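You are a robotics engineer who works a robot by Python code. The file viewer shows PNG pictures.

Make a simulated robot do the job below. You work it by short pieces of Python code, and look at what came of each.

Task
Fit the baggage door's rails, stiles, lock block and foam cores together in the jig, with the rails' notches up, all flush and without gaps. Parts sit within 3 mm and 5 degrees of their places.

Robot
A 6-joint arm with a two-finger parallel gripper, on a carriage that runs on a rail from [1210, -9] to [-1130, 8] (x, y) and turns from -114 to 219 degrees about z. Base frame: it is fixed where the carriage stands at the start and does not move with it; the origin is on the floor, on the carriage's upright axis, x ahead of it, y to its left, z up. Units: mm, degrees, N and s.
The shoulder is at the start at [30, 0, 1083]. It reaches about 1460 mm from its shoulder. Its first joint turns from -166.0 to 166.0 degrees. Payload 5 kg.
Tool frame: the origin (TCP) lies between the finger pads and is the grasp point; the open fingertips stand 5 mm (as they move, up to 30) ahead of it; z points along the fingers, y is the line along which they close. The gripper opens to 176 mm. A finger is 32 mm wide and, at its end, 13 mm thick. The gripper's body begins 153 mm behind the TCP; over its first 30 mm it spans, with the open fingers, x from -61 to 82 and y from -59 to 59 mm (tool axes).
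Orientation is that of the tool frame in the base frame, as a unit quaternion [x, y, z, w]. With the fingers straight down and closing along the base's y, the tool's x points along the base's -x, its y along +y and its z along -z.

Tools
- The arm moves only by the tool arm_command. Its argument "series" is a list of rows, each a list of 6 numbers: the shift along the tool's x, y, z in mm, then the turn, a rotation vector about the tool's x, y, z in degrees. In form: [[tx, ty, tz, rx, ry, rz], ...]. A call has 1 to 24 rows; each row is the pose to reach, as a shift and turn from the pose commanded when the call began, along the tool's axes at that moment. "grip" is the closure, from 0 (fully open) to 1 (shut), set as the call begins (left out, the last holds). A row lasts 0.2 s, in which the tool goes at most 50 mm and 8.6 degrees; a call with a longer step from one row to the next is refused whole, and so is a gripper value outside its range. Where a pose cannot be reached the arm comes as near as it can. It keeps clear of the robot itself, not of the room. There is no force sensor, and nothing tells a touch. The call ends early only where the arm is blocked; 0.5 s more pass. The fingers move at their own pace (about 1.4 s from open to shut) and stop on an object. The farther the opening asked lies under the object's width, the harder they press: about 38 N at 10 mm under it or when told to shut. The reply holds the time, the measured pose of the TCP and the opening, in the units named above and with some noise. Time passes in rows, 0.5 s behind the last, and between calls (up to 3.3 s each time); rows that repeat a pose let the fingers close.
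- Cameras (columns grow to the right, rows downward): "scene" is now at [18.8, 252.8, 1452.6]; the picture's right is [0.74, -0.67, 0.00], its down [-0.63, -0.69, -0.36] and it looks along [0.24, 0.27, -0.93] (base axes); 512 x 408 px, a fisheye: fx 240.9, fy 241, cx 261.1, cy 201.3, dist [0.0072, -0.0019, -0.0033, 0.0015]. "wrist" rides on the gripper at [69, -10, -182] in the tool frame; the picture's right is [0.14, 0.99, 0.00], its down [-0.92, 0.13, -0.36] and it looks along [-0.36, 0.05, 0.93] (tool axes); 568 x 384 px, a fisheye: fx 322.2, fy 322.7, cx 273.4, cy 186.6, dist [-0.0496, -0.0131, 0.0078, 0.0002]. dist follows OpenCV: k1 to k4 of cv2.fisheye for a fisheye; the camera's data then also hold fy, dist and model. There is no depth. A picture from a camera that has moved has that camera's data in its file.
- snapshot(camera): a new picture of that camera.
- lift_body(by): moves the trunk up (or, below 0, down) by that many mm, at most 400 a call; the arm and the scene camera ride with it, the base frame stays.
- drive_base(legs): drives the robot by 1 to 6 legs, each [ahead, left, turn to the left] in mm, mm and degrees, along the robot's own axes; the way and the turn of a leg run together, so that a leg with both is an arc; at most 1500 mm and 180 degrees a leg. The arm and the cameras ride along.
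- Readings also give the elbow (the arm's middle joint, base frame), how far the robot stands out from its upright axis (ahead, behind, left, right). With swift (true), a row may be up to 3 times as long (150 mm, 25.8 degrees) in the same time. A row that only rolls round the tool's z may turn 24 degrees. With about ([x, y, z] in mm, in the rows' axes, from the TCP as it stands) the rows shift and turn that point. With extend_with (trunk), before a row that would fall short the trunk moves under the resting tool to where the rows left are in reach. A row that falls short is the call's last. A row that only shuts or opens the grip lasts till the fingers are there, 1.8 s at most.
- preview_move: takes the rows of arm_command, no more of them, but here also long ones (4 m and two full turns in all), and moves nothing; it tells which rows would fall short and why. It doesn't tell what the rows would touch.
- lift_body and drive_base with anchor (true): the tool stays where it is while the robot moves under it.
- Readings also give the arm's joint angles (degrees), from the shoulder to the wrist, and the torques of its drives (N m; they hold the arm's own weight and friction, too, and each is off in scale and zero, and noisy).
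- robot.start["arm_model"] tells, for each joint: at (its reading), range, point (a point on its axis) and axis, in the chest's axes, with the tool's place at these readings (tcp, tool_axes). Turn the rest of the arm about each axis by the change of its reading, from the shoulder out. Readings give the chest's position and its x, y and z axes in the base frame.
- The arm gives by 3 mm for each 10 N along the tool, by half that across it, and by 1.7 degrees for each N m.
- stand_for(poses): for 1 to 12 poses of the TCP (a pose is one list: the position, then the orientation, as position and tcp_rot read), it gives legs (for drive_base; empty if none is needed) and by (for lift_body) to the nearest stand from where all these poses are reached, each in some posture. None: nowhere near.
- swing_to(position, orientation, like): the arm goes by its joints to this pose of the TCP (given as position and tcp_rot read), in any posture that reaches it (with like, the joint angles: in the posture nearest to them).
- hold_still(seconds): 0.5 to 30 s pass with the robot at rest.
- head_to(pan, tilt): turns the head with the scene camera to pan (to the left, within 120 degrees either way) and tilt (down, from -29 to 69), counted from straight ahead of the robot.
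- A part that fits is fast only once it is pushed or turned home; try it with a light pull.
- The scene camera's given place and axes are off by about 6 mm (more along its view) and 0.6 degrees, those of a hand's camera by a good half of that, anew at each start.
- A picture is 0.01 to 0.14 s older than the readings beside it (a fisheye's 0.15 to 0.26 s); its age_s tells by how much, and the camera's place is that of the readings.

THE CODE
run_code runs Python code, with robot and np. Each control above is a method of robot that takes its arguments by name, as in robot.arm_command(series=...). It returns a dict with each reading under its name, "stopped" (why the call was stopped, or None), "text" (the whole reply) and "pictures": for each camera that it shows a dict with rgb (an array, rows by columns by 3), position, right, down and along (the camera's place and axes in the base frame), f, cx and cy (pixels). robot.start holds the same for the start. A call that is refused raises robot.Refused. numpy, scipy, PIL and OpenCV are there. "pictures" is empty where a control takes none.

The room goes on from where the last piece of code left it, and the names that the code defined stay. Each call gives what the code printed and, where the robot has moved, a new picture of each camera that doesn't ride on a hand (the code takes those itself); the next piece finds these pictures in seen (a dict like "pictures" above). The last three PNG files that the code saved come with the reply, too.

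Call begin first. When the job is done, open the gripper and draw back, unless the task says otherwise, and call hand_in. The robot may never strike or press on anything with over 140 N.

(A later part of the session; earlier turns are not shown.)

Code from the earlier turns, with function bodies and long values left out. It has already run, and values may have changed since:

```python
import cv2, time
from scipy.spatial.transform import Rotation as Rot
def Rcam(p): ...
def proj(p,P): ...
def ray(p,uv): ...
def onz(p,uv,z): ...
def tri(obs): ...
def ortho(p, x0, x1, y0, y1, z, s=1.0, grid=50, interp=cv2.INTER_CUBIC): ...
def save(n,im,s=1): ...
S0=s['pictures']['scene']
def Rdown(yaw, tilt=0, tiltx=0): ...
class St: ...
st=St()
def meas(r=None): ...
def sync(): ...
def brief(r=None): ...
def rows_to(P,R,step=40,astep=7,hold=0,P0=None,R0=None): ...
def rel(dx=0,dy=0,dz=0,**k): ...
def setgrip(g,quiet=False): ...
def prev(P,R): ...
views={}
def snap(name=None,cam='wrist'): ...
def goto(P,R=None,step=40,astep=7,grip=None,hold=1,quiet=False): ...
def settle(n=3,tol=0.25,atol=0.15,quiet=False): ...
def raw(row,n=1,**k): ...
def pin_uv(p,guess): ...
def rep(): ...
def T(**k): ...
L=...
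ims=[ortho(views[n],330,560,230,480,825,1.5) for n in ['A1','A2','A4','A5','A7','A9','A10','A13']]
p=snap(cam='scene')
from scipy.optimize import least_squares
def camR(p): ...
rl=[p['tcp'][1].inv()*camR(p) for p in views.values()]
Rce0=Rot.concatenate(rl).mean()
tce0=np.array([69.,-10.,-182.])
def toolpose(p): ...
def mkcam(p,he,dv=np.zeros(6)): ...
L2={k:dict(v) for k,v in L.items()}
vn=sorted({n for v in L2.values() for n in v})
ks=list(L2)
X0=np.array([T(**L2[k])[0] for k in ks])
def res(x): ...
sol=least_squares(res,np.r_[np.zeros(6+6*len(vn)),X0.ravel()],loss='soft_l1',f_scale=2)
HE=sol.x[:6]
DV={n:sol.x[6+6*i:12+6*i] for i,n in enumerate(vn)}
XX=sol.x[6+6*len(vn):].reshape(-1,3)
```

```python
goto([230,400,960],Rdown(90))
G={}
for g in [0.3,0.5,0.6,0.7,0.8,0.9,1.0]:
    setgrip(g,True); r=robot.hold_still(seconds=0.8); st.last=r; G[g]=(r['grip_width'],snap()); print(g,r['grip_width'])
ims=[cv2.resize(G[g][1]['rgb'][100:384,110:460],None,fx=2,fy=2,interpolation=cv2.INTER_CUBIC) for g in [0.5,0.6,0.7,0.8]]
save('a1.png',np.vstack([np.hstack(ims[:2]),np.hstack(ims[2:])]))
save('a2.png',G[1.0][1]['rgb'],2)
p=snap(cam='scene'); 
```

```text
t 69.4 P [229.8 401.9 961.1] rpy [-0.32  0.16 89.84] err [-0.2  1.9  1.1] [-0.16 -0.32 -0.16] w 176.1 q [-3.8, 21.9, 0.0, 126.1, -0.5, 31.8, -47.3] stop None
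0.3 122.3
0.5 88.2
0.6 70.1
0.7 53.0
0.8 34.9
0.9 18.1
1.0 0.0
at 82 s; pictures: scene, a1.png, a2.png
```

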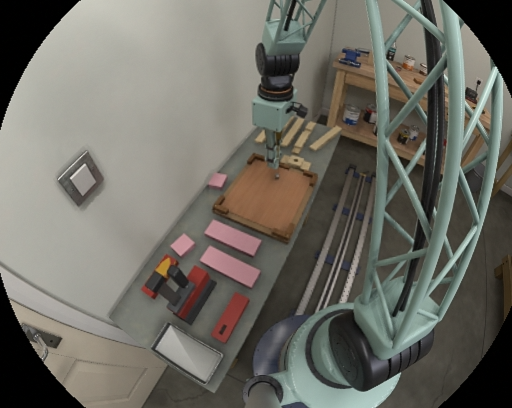

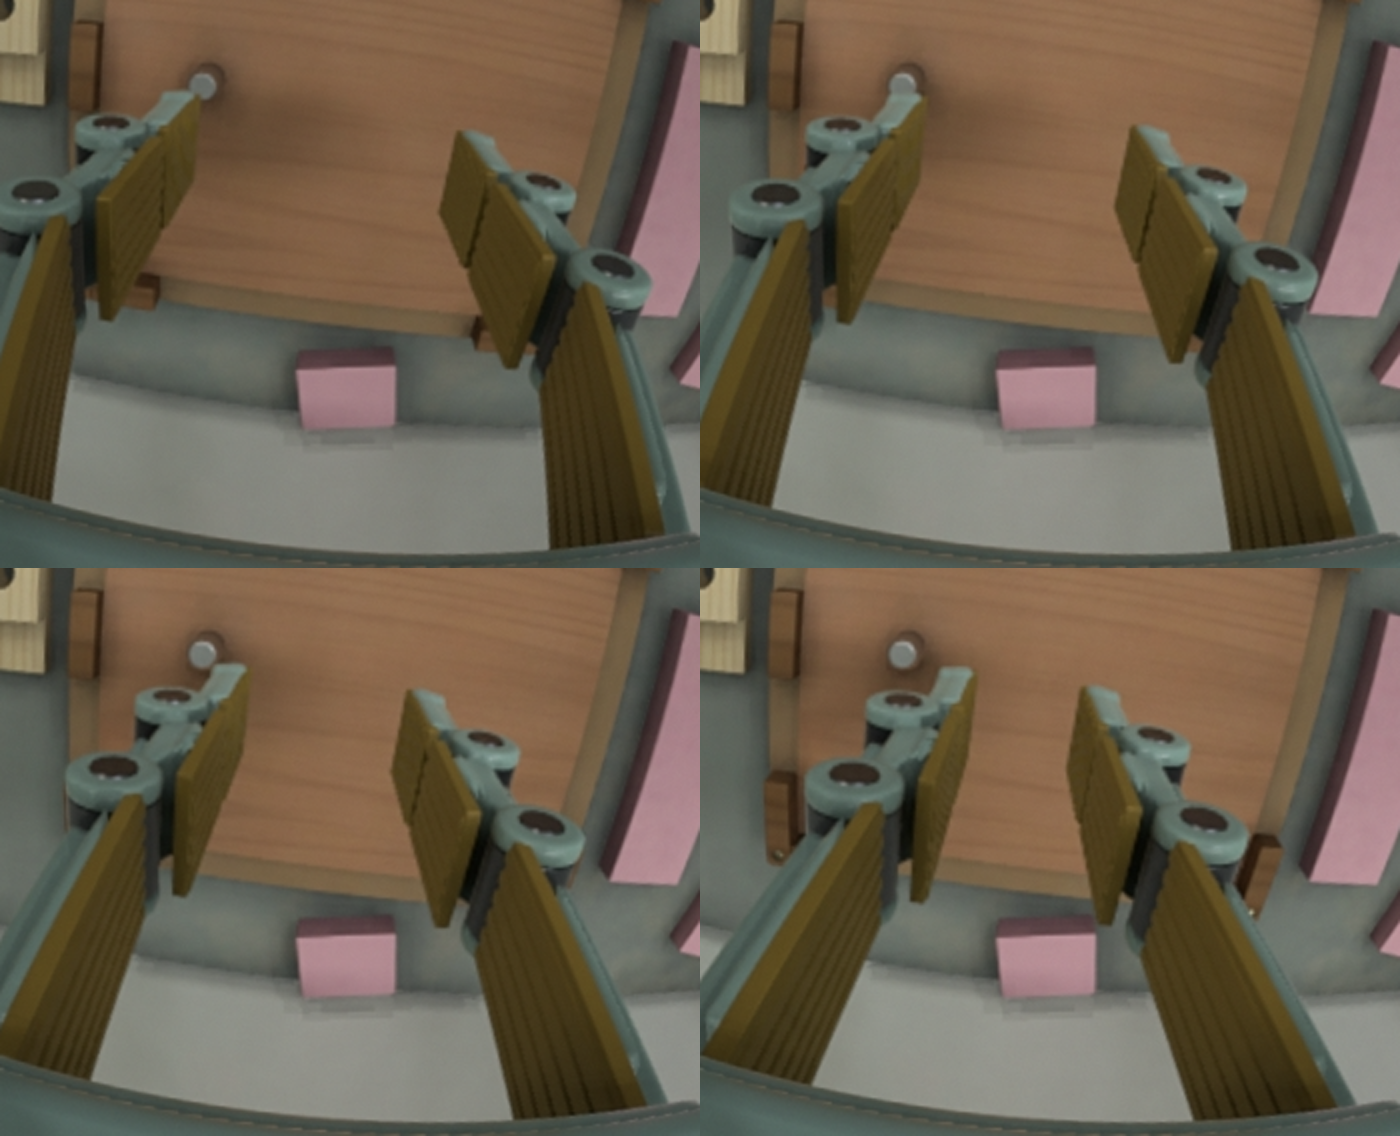

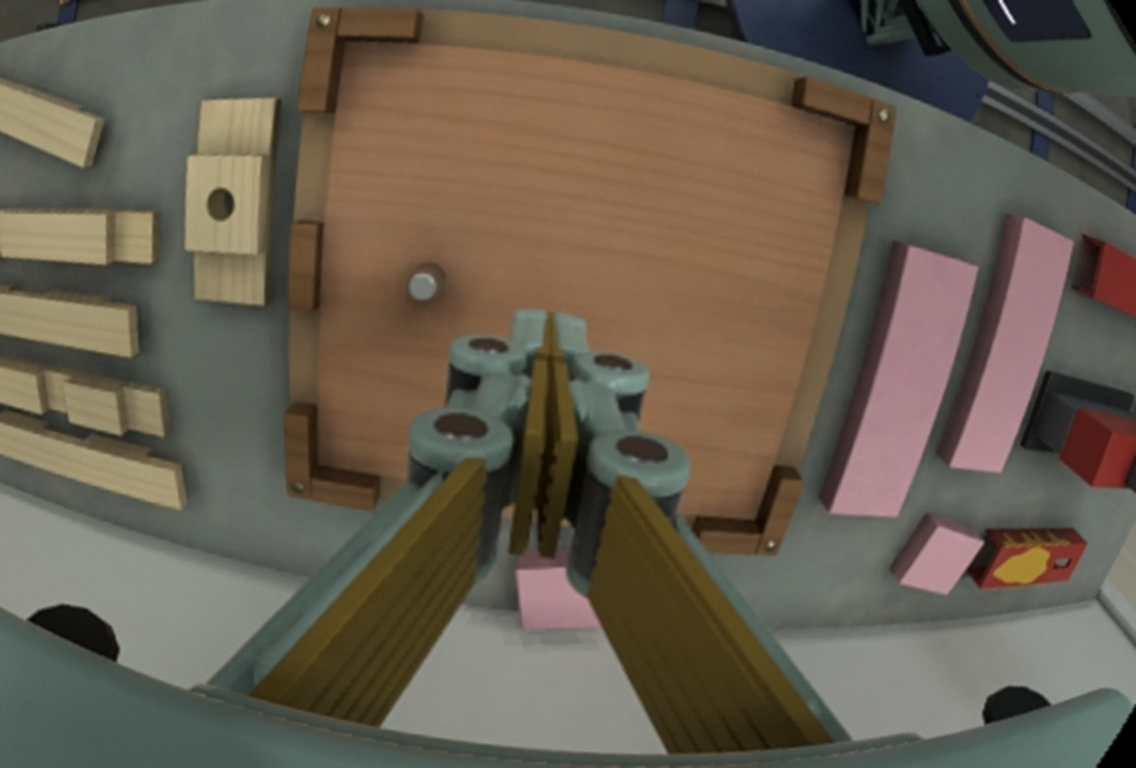

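```python
def toolcam(he):
    p=dict(G[1.0][1]); Rc=(Rce0*Rot.from_rotvec(he[3:6],degrees=True)).as_matrix()
    p['position']=tce0+he[:3]; p['right'],p['down'],p['along']=Rc.T; return p
tc=toolcam(HE)
def full(uv): return (np.array(uv)+.5)/2-.5
def crop(uv): return full(uv)+[110,100]
D={176.1:[full((277,297)),full((277,391)),full((816,372)),full((789,453))],
88.2:[crop((199,97)),crop((195,175)),crop((457,131)),crop((440,207))],
70.1:[crop((227,98)),crop((221,175)),crop((431,125)),crop((414,203))],
53.0:[crop((249,100)),None,crop((407,122)),crop((391,202))],
34.9:[crop((277,104)),None,crop((383,119)),crop((366,197))],
0.0:[full((551,316)),None,None,None]}
for w,c in D.items():
    print(w)
    for uv,sx,sy in zip(c,[1,-1,1,-1],[-1,-1,1,1]):
        if uv is None: continue
        d=ray(tc,uv); o=tc['position']
        print('   by x',o+d*(16*sx-o[0])/d[0],'  by y',o+d*(w/2*sy-o[1])/d[1])
```

```text
176.1
   by x [ 16.   -87.75   3.37]   by y [ 15.78 -88.05   4.09]
   by x [-16.   -87.33   2.41]   by y [-16.82 -88.05   4.11]
   by x [16.   88.22  3.64]   by y [16.1  88.05  3.32]
   by x [-16.    89.25   7.34]   by y [-14.92  88.05   5.05]
88.2
   by x [ 16.   -44.3   23.05]   by y [ 16.32 -44.1   21.88]
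   by x [-16.   -45.14  33.11]   by y [-13.43 -44.1   26.88]
   by x [16.   43.5  25.96]   by y [15.36 44.1  28.31]
   by x [-16.    45.54  34.26]   by y [-13.67  44.1   28.6 ]
70.1
   by x [ 16.   -35.26  26.26]   by y [ 16.46 -35.05  24.57]
   by x [-16.   -36.    36.56]   by y [-12.83 -35.05  28.75]
   by x [16.   34.65 28.52]   by y [15.49 35.05 30.42]
   by x [-16.    35.65  34.81]   by y [-14.83  35.05  31.95]
53.0
   by x [ 16.   -27.88  27.36]   by y [ 20.22 -26.5   11.79]
   by x [16.   26.07 27.69]   by y [15.31 26.5  30.22]
   by x [-16.    26.78  32.86]   by y [-15.32  26.5   31.22]
34.9
   by x [ 16.   -18.32  27.01]   by y [ 21.51 -17.45   6.72]
   by x [16.   17.68 26.95]   by y [16.48 17.45 25.18]
   by x [-16.    17.61  34.44]   by y [-15.48  17.45  33.16]
0.0
   by x [16.   -0.07 21.4 ]   by y [15.55  0.   23.01]
at 82 s; pictures: none, as the robot has not moved
```

```python
from scipy.ndimage import map_coordinates, gaussian_filter
from scipy.sparse import lil_matrix
def tipz(w): return float(np.interp(w,[0,18,35,53,70,88,122,176],[25,28,29.7,29.8,28.5,26,20,5]))
def box_edges(lo,hi,bottom=True):
    E=[];x0,y0,z0=lo;x1,y1,z1=hi
    c=[(x0,y0),(x1,y0),(x1,y1),(x0,y1)]
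    for i in range(4):
        a,b=c[i],c[(i+1)%4]
        E.append([(*a,z1),(*b,z1)])
        if bottom: E.append([(*a,z0),(*b,z0)])
        E.append([(*a,z0),(*a,z1)])
    return E
def prism(segs,w):
    # segs: list of (x0,x1,z0,z1)
    top=[];bot=[]
    for x0,x1,z0,z1 in segs: top+=[(x0,z1),(x1,z1)]; bot+=[(x0,z0),(x1,z0)]
    def simp(l,flat):
        return [l[0],l[-1]] if flat else l
    top=simp(top,len({round(s[3],3) for s in segs})==1); bot=simp(bot,len({round(s[2],3) for s in segs})==1)
    pr=top+bot[::-1]; E=[]
    for i,(x,z) in enumerate(pr):
        x2,z2=pr[(i+1)%len(pr)]
        E+=[[(x,-w/2,z),(x,w/2,z)],[(x,-w/2,z),(x2,-w/2,z2)],[(x,w/2,z),(x2,w/2,z2)]]
    return E,[((x0,-w/2,z0),(x1,w/2,z1)) for x0,x1,z0,z1 in segs]
def circle(cx,cy,z,r,n=10):
    a=np.arange(n+1)*2*np.pi/n; rr=r*(1+(np.pi/n)**2/3)
    return [[(cx+rr*np.cos(a[i]),cy+rr*np.sin(a[i]),z),(cx+rr*np.cos(a[i+1]),cy+rr*np.sin(a[i+1]),z)] for i in range(n)]
def shape(n,q):
    # local frame: z=0 at the top face
    Tk=q['T']; h=Tk/2
    if n[0]=='r':
        Lh=q['rL']/2
        return prism([(-Lh,-Lh+q['re'],-Tk,-h),(-Lh+q['re'],q['rn0'],-Tk,0),(q['rn0'],q['rn1'],-Tk,-h),(q['rn1'],Lh-q['re2'],-Tk,0),(Lh-q['re2'],Lh,-Tk,-h)],q['W'])
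    if n in('s1','s2'):
        Lh=q['sL']/2; a=q[n+'c']-q['sn']/2; b=q[n+'c']+q['sn']/2
        return prism([(-Lh,-Lh+q['se'],-h,0),(-Lh+q['se'],a,-Tk,0),(a,b,-h,0),(b,Lh-q['se'],-Tk,0),(Lh-q['se'],Lh,-h,0)],q['W'])
    if n=='s3':
        Lh=q['sL']/2
        return prism([(-Lh,-Lh+q['se'],-h,0),(-Lh+q['se'],Lh-q['se'],-Tk,0),(Lh-q['se'],Lh,-h,0)],q['W'])
    if n=='lb':
        Lh=q['bL']/2; m=q['bm']/2
        E,B=prism([(-Lh,-m,-Tk,-h),(-m,m,-Tk,0),(m,Lh,-Tk,-h)],q['bW'])
        return E+circle(q['bhx'],q['bhy'],0,q['bhr']),B
    if n[0]=='f':
        lo=(-q[n+'L']/2,-q[n+'W']/2,-q['fT']);hi=(q[n+'L']/2,q[n+'W']/2,0)
        return box_edges(lo,hi),[(lo,hi)]
    if n=='jig':
        # z=0 at the stops' top
        a=q['jA']/2;b=q['jB']/2;t=q['jt'];H=q['jH'];E=[];B=[]
        for sx in(-1,1):
            for sy in(-1,1):
                pts=[(a,b),(a-q['jlx'],b),(a-q['jlx'],b+t),(a+t,b+t),(a+t,b-q['jly']),(a,b-q['jly'])]
                pts=[(sx*x,sy*y) for x,y in pts]
                for i in range(6):
                    u,v=pts[i],pts[(i+1)%6]
                    E+=[[(*u,0),(*v,0)],[(*u,-H),(*u,0)]]
                    if i not in(0,5): E+=[[(*u,-H),(*v,-H)]]
                    else: E+=[[(*u,-q['jF']),(*v,-q['jF'])]]
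                for u,v in[(pts[1],pts[3]),(pts[5],pts[3])]:
                    B.append(((min(u[0],v[0]),min(u[1],v[1]),-H),(max(u[0],v[0]),max(u[1],v[1]),0)))
        lo=(a,q['jmc']-q['jml']/2,-H);hi=(a+t,q['jmc']+q['jml']/2,0)
        E+=box_edges(lo,hi,False);B.append((lo,hi))
        lo=(-q['jSA']/2,-q['jSB']/2,-H);hi=(q['jSA']/2,q['jSB']/2,-q['jF'])
        E+=[e for i,e in enumerate(box_edges(lo,hi,False)) if i%2==0];B.append((lo,hi))
        lo=(-q['jPA']/2,-q['jPB']/2,-H-q['jPT']);hi=(q['jPA']/2,q['jPB']/2,-H)
        E+=box_edges(lo,hi);B.append((lo,hi))
        E+=circle(q['px'],q['py'],q['pz'],q['pr'],8)
        return E,B
Q=dict(T=23,W=31,rL=271.5,re=32,re2=32,rn0=16,rn1=48.5,sL=244.3,se=32,sn=50,s1c=0,s2c=0,bL=120,bm=56,bW=48.5,bhx=0,bhy=0,bhr=9.5,
 fT=22,f1L=178.3,f1W=58.4,f2L=178.3,f2W=58.4,f3L=62,f3W=53,f4L=62,f4W=53,
 jA=274,jB=246,jt=15,jH=20,jF=17,jlx=37,jly=37,jmc=0,jml=48,jSA=272,jSB=244,jPA=314,jPB=286,jPT=16,px=76,py=0,pz=1,pr=6)
PO=dict(r1=[608.5,400.6,819.5,0,0,-0.3],r2=[609.8,521,819.5,0,0,179.8],s1=[609.6,460.5,819,0,0,-0.4],s2=[583.2,572,819,0,0,0.1],s3=[640,303.2,819,0,0,-17.5],
 lb=[415,376.5,819.5,0,0,90.3],f1=[-2.4,433.8,818.3,0,0,90.3],f2=[-93,392.6,818,0,0,90.3],f3=[-102.8,564.5,818,0,0,-13],f4=[186.6,607.3,818,0,0,10],jig=[214,407.9,832,0,0,-0.3])
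PO={k:np.array(v,float) for k,v in PO.items()}
def RT(po): return Rot.from_euler('xyz',po[3:],degrees=True).as_matrix(),po[:3]
def hit(o,X,Rm,t,B,eps=0.4):
    # segments o->X blocked by boxes B (in frame Rm,t)
    ol=(o-t)@Rm; Xl=(X-t)@Rm; d=Xl-ol; d=np.where(np.abs(d)<1e-9,1e-9,d); out=np.zeros(len(X),bool)
    for lo,hi in B:
        t0=(np.array(lo)+eps-ol)/d; t1=(np.array(hi)-eps-ol)/d
        tn=np.minimum(t0,t1).max(1); tf=np.maximum(t0,t1).min(1)
        out|=(tn<tf)&(tn<1)&(tf>0)
    return out
def gripboxes(w):
    tz=tipz(w);B=[]
    for s in(-1,1):
        for lo,hi in[((-18,w/2-1.5,tz-30),(18,w/2+16,tz+2.5)),((-20,w/2-1.5,tz-70),(22,w/2+30,tz-22)),((-22,w/2+1,tz-100),(24,w/2+36,tz-60)),((-22,min(w/2+4,40),tz-190),(24,max(w/2+36,85),tz-95))]:
            B.append(((lo[0],min(s*lo[1],s*hi[1]),lo[2]),(hi[0],max(s*lo[1],s*hi[1]),hi[2])))
    return B
def samples(cam,q,po,names,w,ds=3.0,end=1.8):
    SH={n:shape(n,q) for n in po}; out=[]
    for n in names:
        E=np.array(SH[n][0],float); Rm,t=RT(po[n]); ei=[];tt=[]
        for i,e in enumerate(E):
            l=np.linalg.norm(e[1]-e[0])
            ts=np.linspace(end,l-end,max(2,int((l-2*end)/ds)+1))/l if l>7.5 else [0.5]
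            ei+=[i]*len(ts);tt+=list(ts)
        ei=np.array(ei);tt=np.array(tt)
        X=(E[ei,0]*(1-tt[:,None])+E[ei,1]*tt[:,None])@Rm.T+t
        D=(E[ei,1]-E[ei,0])@Rm.T; D/=np.linalg.norm(D,axis=1)[:,None]
        uv=proj(cam,X); H_,W_=cam['rgb'].shape[:2]
        ok=(uv[:,0]>5)&(uv[:,0]<W_-6)&(uv[:,1]>5)&(uv[:,1]<H_-6)&(((X-cam['position'])@cam['along'])>0)
        if w is not None: ok&=uv[:,1]<np.interp(uv[:,0],[0,100,250,400,500,568],[292,335,365,365,345,335])
        for m in po:
            if ok.any(): ok[ok]&=~hit(cam['position'],X[ok],*RT(po[m]),SH[m][1],0.15)
        if w is not None and ok.any(): ok[ok]&=~hit(cam['position'],X[ok],cam['tool'][1].as_matrix(),cam['tool'][0],gripboxes(w),0)
        tg=proj(cam,X+D*0.5)-proj(cam,X-D*0.5); ln=np.linalg.norm(tg,axis=1); ok&=ln>0.25; tg/=np.maximum(ln,1e-6)[:,None]
        out.append(dict(n=n,ei=ei[ok],tt=tt[ok],uv=uv[ok],tg=tg[ok]))
    return out
from scipy.spatial import cKDTree
def match(cam,S,rng=4.0,gmin=2.5,sep=2.5):
    im=cam.get('sm'); 
    if im is None: im=gaussian_filter(cam['rgb'].astype(np.float32),(0.6,0.6,0))
    alluv=np.concatenate([s['uv'] for s in S]); alltg=np.concatenate([s['tg'] for s in S]); allid=np.concatenate([s['ei']+1000*i for i,s in enumerate(S)])
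    if len(alluv)==0: return []
    tree=cKDTree(alluv); out=[]
    for i,s in enumerate(S):
        if len(s['uv'])==0: continue
        nr=np.stack([-s['tg'][:,1],s['tg'][:,0]],1); N=len(nr)
        lim=np.tile([-rng,rng],(N,1)).astype(float); keep=np.ones(N,bool)
        for j,nb in enumerate(tree.query_ball_point(s['uv'],2*rng+3)):
            nb=np.array(nb); nb=nb[(allid[nb]!=s['ei'][j]+1000*i)&(np.abs(alltg[nb]@s['tg'][j])>0.9)]
            if len(nb)==0: continue
            dd=alluv[nb]-s['uv'][j]; dn=(dd@nr[j])[np.abs(dd@s['tg'][j])<2.6]
            if len(dn)==0: continue
            if np.abs(dn).min()<sep: keep[j]=False; continue
            if (dn>0).any(): lim[j,1]=min(rng,dn[dn>0].min()/2)
            if (dn<0).any(): lim[j,0]=max(-rng,dn[dn<0].max()/2)
        o=np.arange(-rng-1,rng+1.01,0.25); pr=0
        for a in(-1.2,0,1.2):
            pts=s['uv'][:,None]+nr[:,None]*o[None,:,None]+s['tg'][:,None]*a
            pr=pr+np.stack([map_coordinates(im[...,c],[pts[...,1],pts[...,0]],order=1,mode='nearest') for c in range(3)],-1)/3
        g=np.linalg.norm(pr[:,4:]-pr[:,:-4],axis=-1)/np.sqrt(3); og=o[2:-2]
        pk=np.zeros_like(g,bool); pk[:,1:-1]=(g[:,1:-1]>=g[:,:-2])&(g[:,1:-1]>g[:,2:])
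        sc=np.where(pk&(og[None]>=lim[:,:1])&(og[None]<=lim[:,1:]),g*np.exp(-.5*(og[None]/rng)**2),0)
        k=np.clip(sc.argmax(1),2,len(og)-3); ar=np.arange(N); g0=g[ar,k]; gm=g[ar,k-2]; gp=g[ar,k+2]
        off=og[k]+0.5*np.clip(0.5*(gm-gp)/np.minimum(gm-2*g0+gp,-1e-6),-1,1)
        keep&=(sc.max(1)>0)&(g0>gmin)
        out.append(dict(n=s['n'],ei=s['ei'][keep],tt=s['tt'][keep],uv=(s['uv']+nr*off[:,None])[keep],nr=nr[keep],w=np.clip(g0[keep]/12,0.2,1),off=off[keep]))
    return out
def overlay(cam,q,po,w,s=3,names=None,crop=None):
    im=cv2.resize(cam['rgb'],None,fx=s,fy=s,interpolation=cv2.INTER_CUBIC)
    for S in samples(cam,q,po,names or list(po),w,ds=2.5,end=0.1):
        for u,v in S['uv']: cv2.circle(im,(int(round((u+.5)*s-.5)),int(round((v+.5)*s-.5))),1,(0,255,0) if S['n']=='jig' else (0,0,255),-1)
    if crop: im=im[crop[2]*s:crop[3]*s,crop[0]*s:crop[1]*s]
    return im
for n in views: views[n]['w']=176.1
views['B1']=G[1.0][1]; views['B1']['w']=0.0
for i,n in enumerate(['A4','A10','A12']): save(f'a{i+1}.png',overlay(mkcam(views[n],HE,DV[n]),Q,PO,176.1,2))
```

```text
at 82 s; pictures: a1.png, a2.png, a3.png
```

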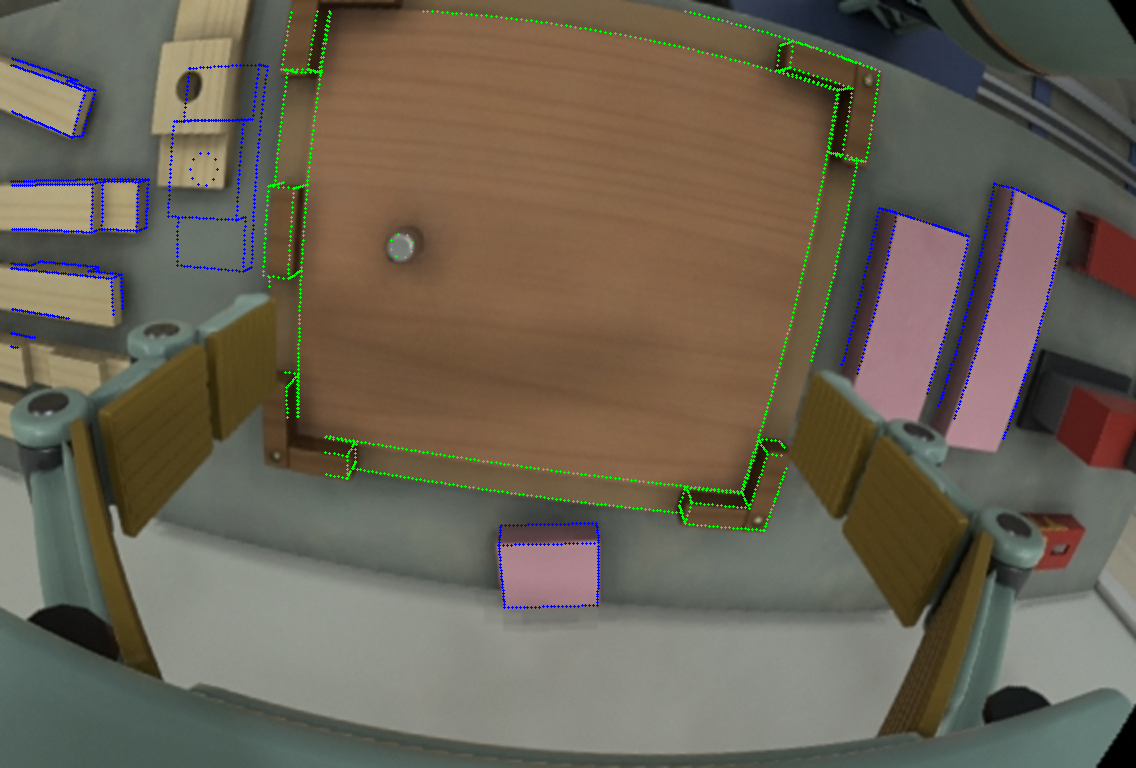

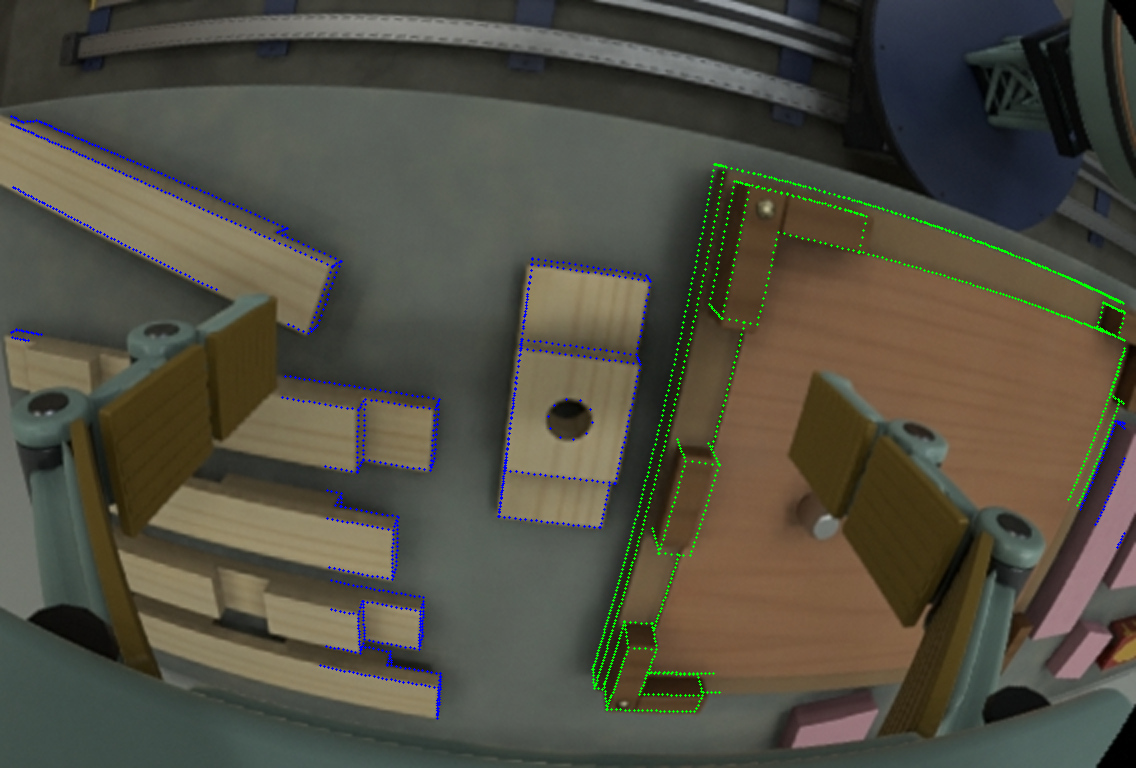

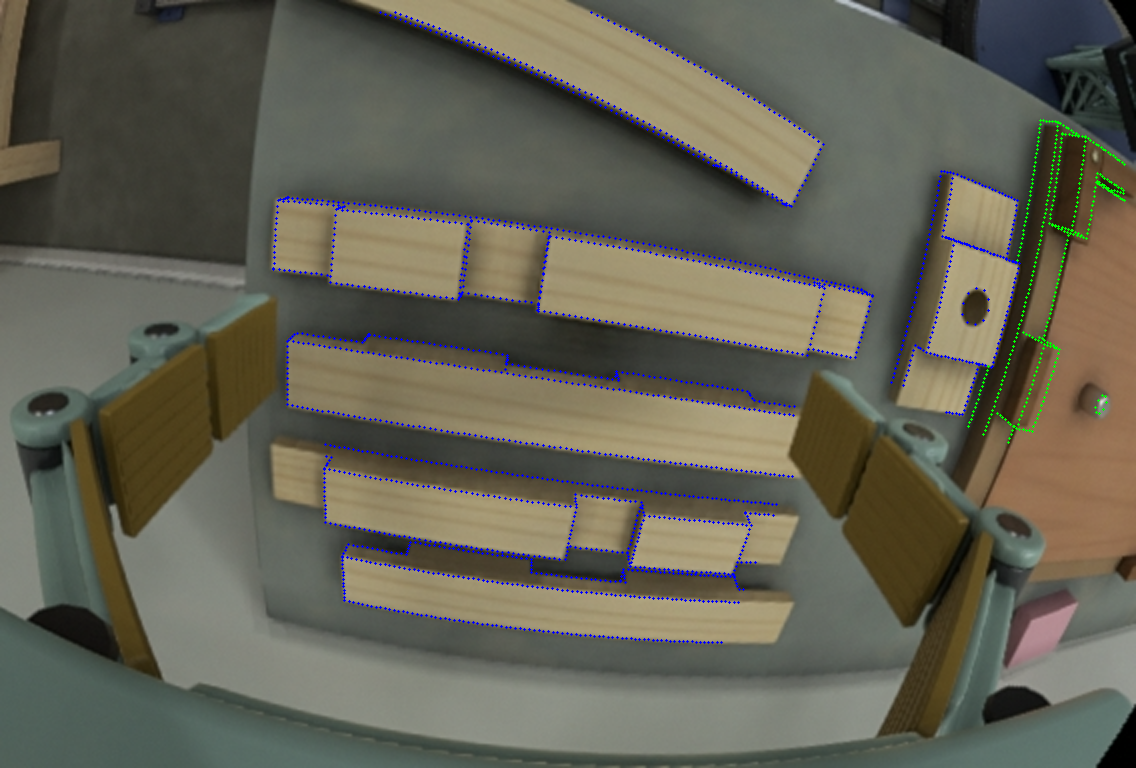

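```python
def projc(c,p):
    r=np.hypot(c[:,0],c[:,1]); th=np.arctan2(r,c[:,2]); k=p['dist']; t2=th*th
    sc=th*(1+t2*(k[0]+t2*(k[1]+t2*(k[2]+t2*k[3]))))/np.maximum(r,1e-9)
    return np.stack([p['f']*c[:,0]*sc+p['cx'],p['fy']*c[:,1]*sc+p['cy']],1)
SV=np.array([.7,.7,.7,.15,.15,.15])
def bundle(vn,q,po,he,dv,qfree,pofree,hefree=True,excl={},rngs=(5,4,3,2,2),qsd=3.0,verbose=True,neff=4.0,posd=None):
    q=dict(q); po={k:v.copy() for k,v in po.items()}; he=he.copy(); dv={n:dv.get(n,np.zeros(6)).copy() for n in vn}
    q0=dict(q); po0={k:v.copy() for k,v in po.items()}; names=list(po)
    for rg in rngs:
        M=[]
        for i,n in enumerate(vn):
            cam=mkcam(views[n],he,dv[n]); pv={k:v for k,v in po.items() if k not in excl.get(n,[])}
            for m in match(cam,samples(cam,q,pv,list(pv),views[n]['w']),rg): m['v']=i; M.append(m)
        off=np.cumsum([0]+[len(shape(n,q)[0]) for n in names])
        vi=np.concatenate([np.full(len(m['ei']),m['v']) for m in M]); oi=np.concatenate([np.full(len(m['ei']),names.index(m['n'])) for m in M])
        ei=np.concatenate([m['ei'] for m in M])+off[oi]; tt,uv,nr,ww=[np.concatenate([m[k] for m in M]) for k in('tt','uv','nr','w')]
        def f(q,po,he,dv):
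            E=np.concatenate([np.array(shape(n,q)[0],float)@RT(po[n])[0].T+po[n][:3] for n in names])
            X=E[ei,0]*(1-tt[:,None])+E[ei,1]*tt[:,None]
            cs=[mkcam(views[n],he,dv[n]) for n in vn]; Rs=np.array([Rcam(c) for c in cs]); Ps=np.array([c['position'] for c in cs])
            c=np.einsum('ni,nij->nj',X-Ps[vi],Rs[vi])
            return ((projc(c,cs[0])-uv)*nr).sum(1)
        for it in range(3):
            r0=f(q,po,he,dv); J=[];pr=[];lab=[];e=1e-3
            for k in qfree:
                q2=dict(q);q2[k]+=e;J.append((f(q2,po,he,dv)-r0)/e);pr.append((q[k]-q0[k],qsd));lab.append(('q',k,0))
            for a in range(6):
                us=[n for n in names if a in pofree.get(n,[])]
                if us:
                    d=(f(q,{n:po[n]+np.eye(6)[a]*e for n in names},he,dv)-r0)/e
                    for n in us: J.append(d*(oi==names.index(n)));pr.append((po[n][a]-po0[n][a],(posd or {}).get(n,[10]*6)[a]));lab.append(('p',n,a))
                if hefree: J.append((f(q,po,he+np.eye(6)[a]*e,dv)-r0)/e);pr.append((he[a],[4,4,2,.5,.5,.5][a]));lab.append(('h',0,a))
                d=(f(q,po,he,{n:dv[n]+np.eye(6)[a]*e for n in vn})-r0)/e
                for i,n in enumerate(vn): J.append(d*(vi==i));pr.append((dv[n][a],SV[a]));lab.append(('v',n,a))
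            J=np.array(J).T;pr=np.array(pr); W=ww/(1+(r0/0.5)**2)/0.3**2/neff
            A=J.T@(J*W[:,None])+np.diag(1/pr[:,1]**2); dx=-np.linalg.solve(A,J.T@(W*r0)+pr[:,0]/pr[:,1]**2)
            for (t,k,a),d in zip(lab,dx):
                if t=='q': q[k]+=d
                elif t=='p': po[k][a]+=d
                elif t=='h': he[a]+=d
                else: dv[k][a]+=d
        if verbose: print('rng',rg,'N',len(r0),'med',np.round(np.median(np.abs(r0)),3))
    sd=dict(zip(lab,np.sqrt(np.diag(np.linalg.inv(A)))))
    return q,po,he,dv,sd
t0=time.time()
Q.update(T=21.5,fT=21,jt=13,jA=275,jB=248,jH=18,jF=15,jPA=306,jPB=279,jPT=15,jlx=39,jly=39,pr=6.5)
VN=[n for n in views]
EX={n:['lb'] for n in ['A1','A2','A3','A4','A5','A6','A7','A8','A9']}
Q,PO,HE,DV,sd=bundle(VN,Q,PO,HE,DV,list(Q),{n:[0,1,2,5] for n in PO},excl=EX)
print(time.time()-t0); print('HE',HE)
print({k:(round(float(v),2),round(float(sd['q',k,0]),2)) for k,v in Q.items()})
for n in PO: print(n,PO[n])
for n in DV: print(n,DV[n])
for i,n in enumerate(['A2','A10','A5']): save(f'a{i+1}.png',overlay(mkcam(views[n],HE,DV[n]),Q,PO,176.1,3,crop=(100,500,0,384)))
```

```text
rng 5 N 15581 med 0.157
rng 4 N 15307 med 0.133
rng 3 N 15215 med 0.131
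rng 2 N 14991 med 0.127
rng 2 N 14998 med 0.127
30.299937963485718
HE [ 4.74  0.59  0.43  0.12  0.07 -0.31]
{'T': (20.72, 0.08), 'W': (31.87, 0.04), 'rL': (271.62, 0.3), 're': (32.33, 0.11), 're2': (32.33, 0.13), 'rn0': (15.52, 0.1), 'rn1': (48.45, 0.12), 'sL': (243.51, 0.27), 'se': (32.29, 0.17), 'sn': (51.54, 0.62), 's1c': (-0.28, 0.57), 's2c': (-0.15, 0.33), 'bL': (119.59, 0.19), 'bm': (55.17, 0.16), 'bW': (49.92, 0.13), 'bhx': (0.38, 0.17), 'bhy': (0.16, 0.19), 'bhr': (9.44, 0.12), 'fT': (21.25, 0.11), 'f1L': (177.82, 0.25), 'f1W': (58.82, 0.1), 'f2L': (178.27, 0.26), 'f2W': (59.15, 0.13), 'f3L': (63.73, 0.48), 'f3W': (54.07, 0.3), 'f4L': (62.98, 0.15), 'f4W': (53.64, 0.16), 'jA': (273.29, 0.28), 'jB': (245.42, 0.26), 'jt': (15.52, 0.05), 'jH': (18.85, 0.09), 'jF': (15.18, 0.09), 'jlx': (39.6, 0.08), 'jly': (39.67, 0.09), 'jmc': (-0.25, 0.12), 'jml': (48.13, 0.22), 'jSA': (271.25, 0.27), 'jSB': (243.27, 0.24), 'jPA': (311.36, 0.31), 'jPB': (283.36, 0.28), 'jPT': (17.57, 0.17), 'px': (75.82, 0.14), 'py': (-0.27, 0.12), 'pz': (2.73, 0.31), 'pr': (6.62, 0.08)}
r1 [608.89 400.54 819.25   0.     0.    -0.38]
r2 [609.78 520.61 819.09   0.     0.   179.65]
s1 [609.43 460.49 819.59   0.     0.    -0.41]
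s2 [583.2  571.42 819.56   0.     0.    -0.05]
s3 [640.27 303.31 819.56   0.     0.   -17.37]
lb [415.04 376.77 819.31   0.     0.    90.68]
f1 [ -1.95 433.78 819.46   0.     0.    90.  ]
f2 [-92.8  392.97 818.9    0.     0.    88.76]
f3 [-100.38  563.19  819.1     0.      0.    -13.19]
f4 [187.29 606.02 819.55   0.     0.    10.87]
jig [214.23 408.16 834.47   0.     0.    -0.38]
A1 [ 0.82  0.44 -0.2   0.15 -0.04 -0.52]
A2 [-1.47  0.95  0.53  0.01  0.02  0.03]
A3 [ 0.74 -0.49  0.81  0.09 -0.36 -0.05]
A4 [ 1.38 -0.12  0.06  0.05 -0.01  0.15]
A5 [-0.25  0.26  0.36 -0.02 -0.09  0.03]
A6 [-0.32 -0.44  0.36 -0.03  0.46  0.  ]
A7 [ 0.4   0.11 -0.61  0.01 -0.09  0.1 ]
A8 [ 0.02  0.27 -0.2  -0.06  0.06  0.05]
A9 [-0.52  0.13  0.67 -0.06  0.02  0.04]
A10 [-0.84 -0.01  0.11  0.03  0.02  0.08]
A11 [-0.04 -0.4  -0.66 -0.02  0.09  0.03]
A12 [ 0.2  -0.53 -0.98 -0.11  0.01 -0.02]
A13 [-0.24  0.35 -0.39 -0.1  -0.04 -0.05]
B1 [ 0.1  -0.49  0.11  0.06 -0.06  0.09]
at 82 s; pictures: a1.png, a2.png, a3.png
```

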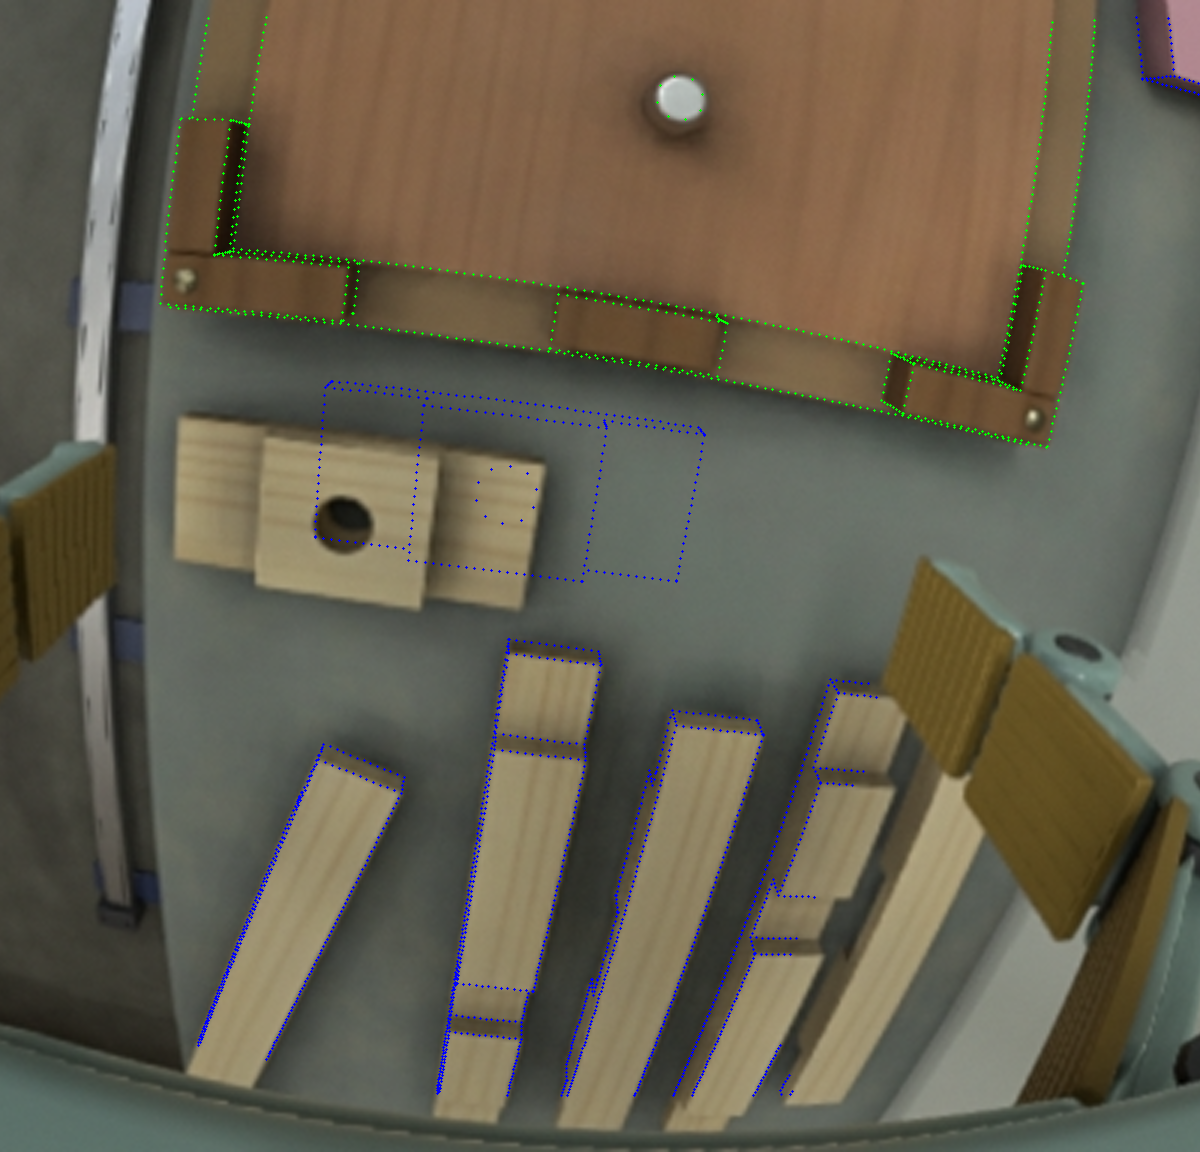

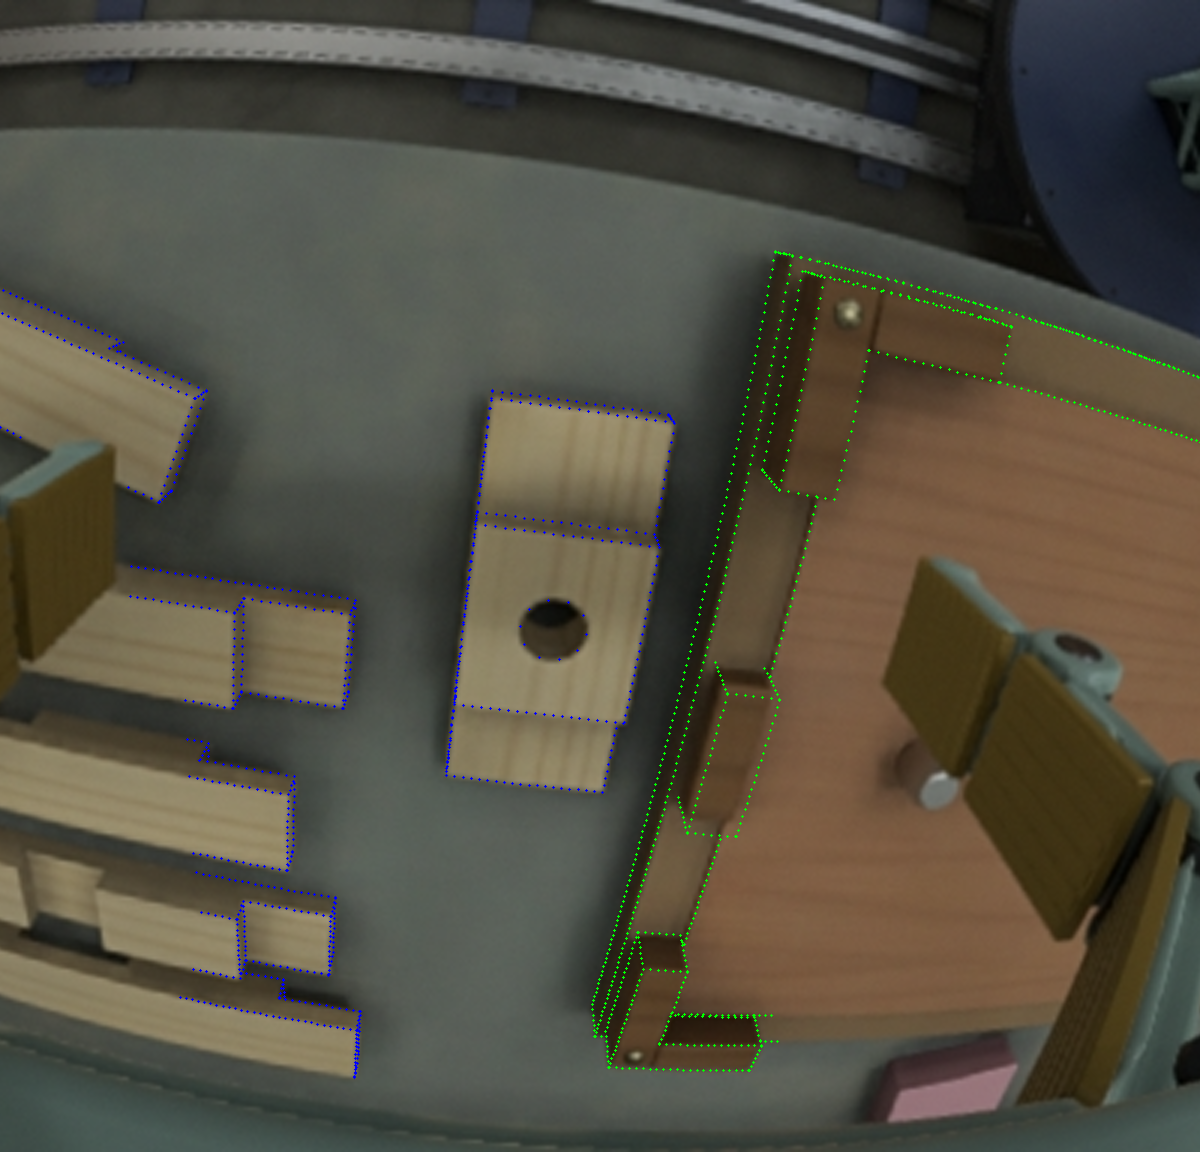

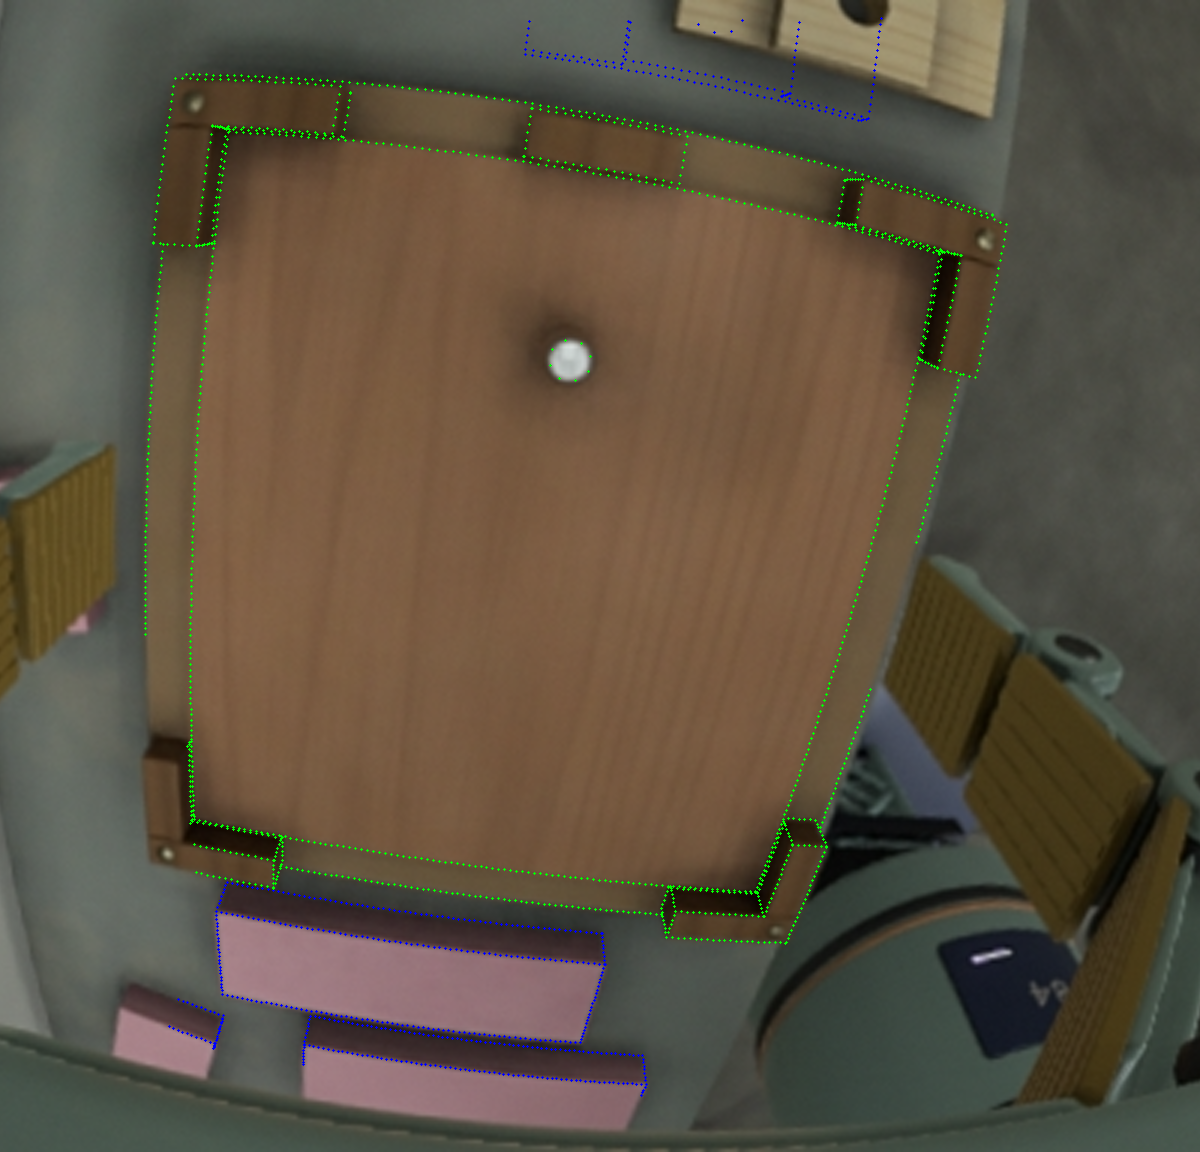

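```python
_shape0=shape
def shape(n,q):
    E,B=_shape0(n,q)
    if n=='jig' and 'jmz' in q:
        a=q['jA']/2
        i0=72; E=list(E)
        for i in range(i0,i0+8): E[i]=[(x,y,q['jmz'] if z==0 else z) for x,y,z in E[i]]
        B=list(B); lo,hi=B[8]; B[8]=(lo,(hi[0],hi[1],q['jmz']))
    return E,B
Q['jmz']=-4.0
Q,PO,HE,DV,sd=bundle(VN,Q,PO,HE,DV,list(Q),{n:[0,1,2,5] for n in PO},excl=EX,rngs=(3,2))
print('HE',HE,'jmz',Q['jmz'],PO['jig'])
ZT=float(np.mean([PO[n][2] for n in ['r1','r2','s1','s2','s3','lb']])); print('top on table',ZT)
cnt=[0]; st.held=None; st.rel=None
def Rpo(po): return Rot.from_euler('xyz',po[3:],degrees=True)
def mkpo(P,R): return np.r_[P,R.as_euler('xyz',degrees=True)]
def look(free={},rngs=(5,3,2),wait=0.5,show=None,posd={},update=True,skip=[],quiet=False,zoom=2):
    if wait: st.last=robot.hold_still(seconds=wait)
    cnt[0]+=1; n='L%d'%cnt[0]; p=snap(n); p['w']=st.last['grip_width']; st.vn=n
    return refit(n,free,rngs,show,posd,update,skip,quiet,zoom)
def refit(n,free={},rngs=(5,3,2),show=None,posd={},update=True,skip=[],quiet=False,zoom=2):
    p=views[n]; po={k:v.copy() for k,v in PO.items() if k not in skip}; free=dict(free); posd=dict(posd)
    P,R=mkcam(p,HE)['tool']
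    if st.held:
        po[st.held]=mkpo(P+R.apply(st.rel[0]),R*st.rel[1]); free[st.held]=[0,1,2,3,4,5]; posd.setdefault(st.held,[2,2,1.5,.4,.6,.6])
    q,po,he,dv,sd=bundle([n],Q,po,HE,{},[],free,hefree=False,rngs=rngs,verbose=False,posd=posd)
    cam=mkcam(p,HE,dv[n]); DV[n]=dv[n]; st.cam=cam; st.TP,st.TR=cam['tool']; st.sd=sd; st.po=po
    if update:
        for k in free: PO[k]=po[k]
        if st.held: st.rel=(st.TR.inv().apply(po[st.held][:3]-st.TP),st.TR.inv()*Rpo(po[st.held]))
    p['po']={k:v.copy() for k,v in po.items()}
    if not quiet:
        print(n,'tool',st.TP,(st.TR*Rot.from_quat([0,1,0,0]).inv()).as_euler('xyz',degrees=True),'dv',dv[n],'w',p['w'])
        for k in free: print('   ',k,po[k],'sd',np.array([sd.get(('p',k,a),0) for a in range(6)]))
    if show: save(show,overlay(cam,Q,po,p['w'],zoom))
    return po
def graspose(n,lx=0,dyaw=0,dz=12.3,ly=0):
    po=PO[n]; return po[:3]+Rot.from_euler('z',po[5],degrees=True).apply([lx,ly,dz]),Rdown(po[5]+dyaw)
def correct(P,R,gain=1.0,step=20,quiet=True):
    dR=Rot.from_rotvec((R*st.TR.inv()).as_rotvec()*gain)
    return goto(st.P+gain*(P-st.TP),dR*st.R,step=step,quiet=quiet)
def gw(w): return float(1-w/176.0)
P,R=graspose('r1',-25)
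goto(P+[0,0,70],R,grip=gw(46))
look({'r1':[0,1,5]})
P,R=graspose('r1',-25)
correct(P+[0,0,26],R)
look({'r1':[0,1,5]},show='a1.png'); print(P)
```

```text
rng 3 N 15329 med 0.13
rng 2 N 15144 med 0.127
HE [ 4.76  0.59  0.19  0.12  0.07 -0.31] jmz -6.888616659290108 [214.21 408.15 834.69   0.     0.    -0.39]
top on table 819.5888689821918
t 85.5 P [582.  400.7 901.1] rpy [-0.    0.11 -0.46] err [-1.9 -0.  -0.6] [ 0.    0.11 -0.08] w 45.6 q [12.1, 44.6, 0.0, 87.2, 0.0, 48.3, 26.4] stop None
L1 tool [583.37 401.74 901.11] [-0.03 -0.13 -0.4 ] dv [ 0.39  0.4   0.06  0.04 -0.09 -0.05] w 45.6
    r1 [608.99 400.45 819.44   0.     0.    -0.44] sd [0.16 0.08 0.   0.   0.   0.06]
L2 tool [583.79 401.09 856.56] [-0.1   0.01 -0.69] dv [-0.16  0.73 -0.12  0.02 -0.01 -0.01] w 45.6
    r1 [609.03 400.42 819.44   0.     0.    -0.44] sd [0.12 0.06 0.   0.   0.   0.05]
[583.99 400.64 831.74]
at 88 s; pictures: scene, a1.png
```

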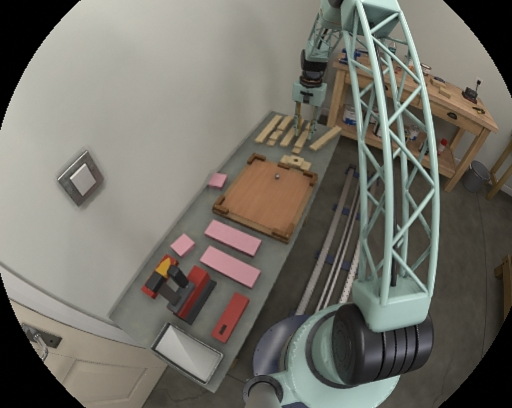

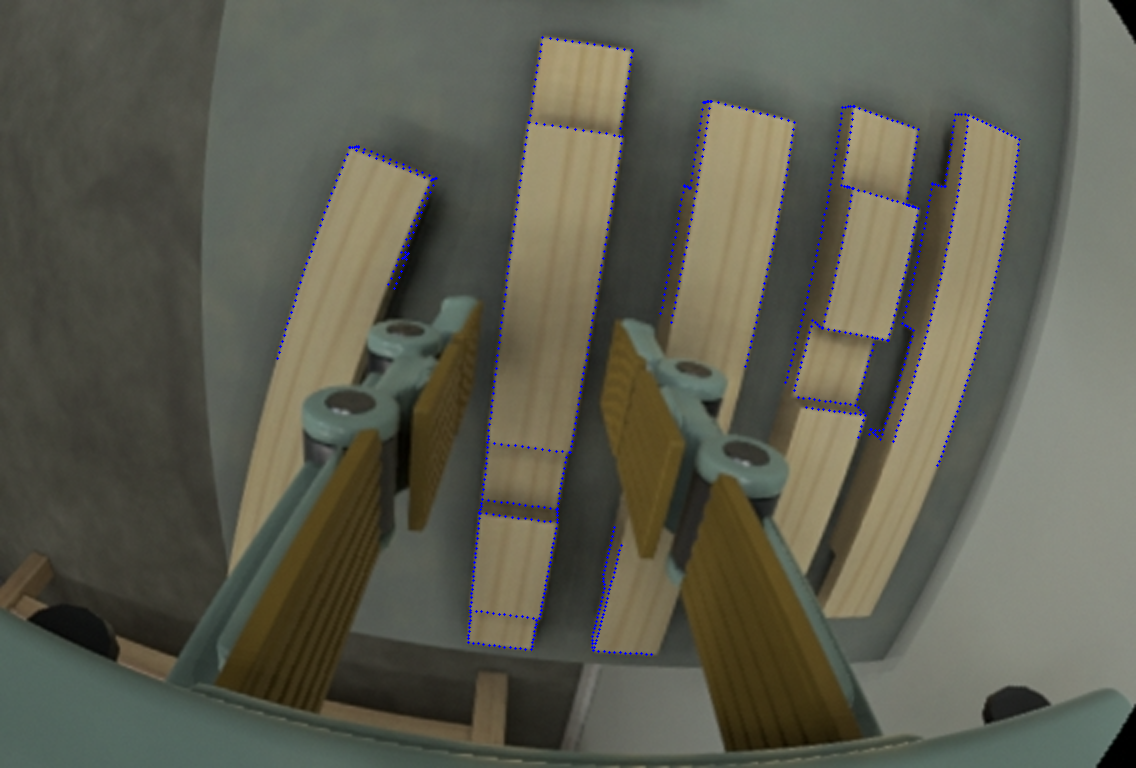

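```python
def take(n):
    st.held=n; st.rel=(st.TR.inv().apply(PO[n][:3]-st.TP),st.TR.inv()*Rpo(PO[n]))
def showrel():
    print('rel',st.rel[0],(Rot.from_quat([0,1,0,0])*st.rel[1]).as_euler('xyz',degrees=True))
def tq(n=3):
    return np.mean([robot.hold_still(seconds=0.5)['joint torques'] for i in range(n)],0)
P,R=graspose('r1',-25,dz=13.3)
correct(P,R,step=8); look({'r1':[0,1,5]})
setgrip(gw(20)); st.last=robot.hold_still(seconds=0.6)
look({'r1':[0,1,5]}); take('r1'); showrel()
rel(dz=15,step=8); look(); showrel()
rel(dz=55,step=20); look(show='a1.png'); showrel()
```

```text
L3 tool [584.41 399.91 833.9 ] [-0.1   0.   -0.69] dv [ 0.44  1.42 -0.19  0.02 -0.04  0.04] w 45.6
    r1 [609.06 400.41 819.44   0.     0.    -0.44] sd [0.11 0.06 0.   0.   0.   0.04]
t 90.3 P [583.8 398.1 834.3] rpy [-0.11 -0.   -0.69] err [-1.  -1.  -0.3] [-0.25 -0.12 -0.53] w 31.9 q [12.3, 48.4, 0.0, 88.6, 0.0, 43.1, 26.5] stop None
L4 tool [584.38 399.89 833.95] [-0.09  0.01 -0.7 ] dv [ 0.42  1.39 -0.19  0.01 -0.04  0.04] w 31.9
    r1 [609.08 399.12 819.44   0.     0.    -0.58] sd [0.11 0.06 0.   0.   0.   0.04]
rel [-24.71  -0.45  14.5 ] [ 0.09 -0.01  0.12]
t 92.4 P [584.  399.7 849.3] rpy [ 0.    0.   -0.69] err [-0.8  0.6 -0.3] [-0.13 -0.12 -0.53] w 31.9 q [12.3, 47.6, 0.0, 88.3, 0.0, 44.3, 26.5] stop None
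L5 tool [584.82 400.12 848.58] [-0.11  0.08 -0.68] dv [-0.16  0.8  -0.15  0.    0.03 -0.02] w 31.9
    r1 [609.52 399.35 834.11  -0.24   0.12  -0.57] sd [0.15 0.08 0.23 0.29 0.14 0.05]
rel [-24.73  -0.45  14.43] [-0.13  0.04  0.11]
t 93.9 P [582.8 398.6 904.3] rpy [-0.12  0.11 -0.69] err [-2.  -0.5 -0.3] [-0.25 -0.   -0.53] w 31.9 q [12.3, 44.4, 0.0, 87.1, 0.0, 48.7, 26.5] stop None
L6 tool [583.76 399.68 904.56] [-0.07  0.05 -0.69] dv [ 0.04  0.81 -0.3   0.01 -0.03  0.04] w 31.9
    r1 [608.45 398.89 890.01  -0.35   0.04  -0.58] sd [0.22 0.14 0.27 0.3  0.15 0.06]
rel [-24.71  -0.47  14.53] [-0.28 -0.01  0.11]
at 94 s; pictures: scene, a1.png
```

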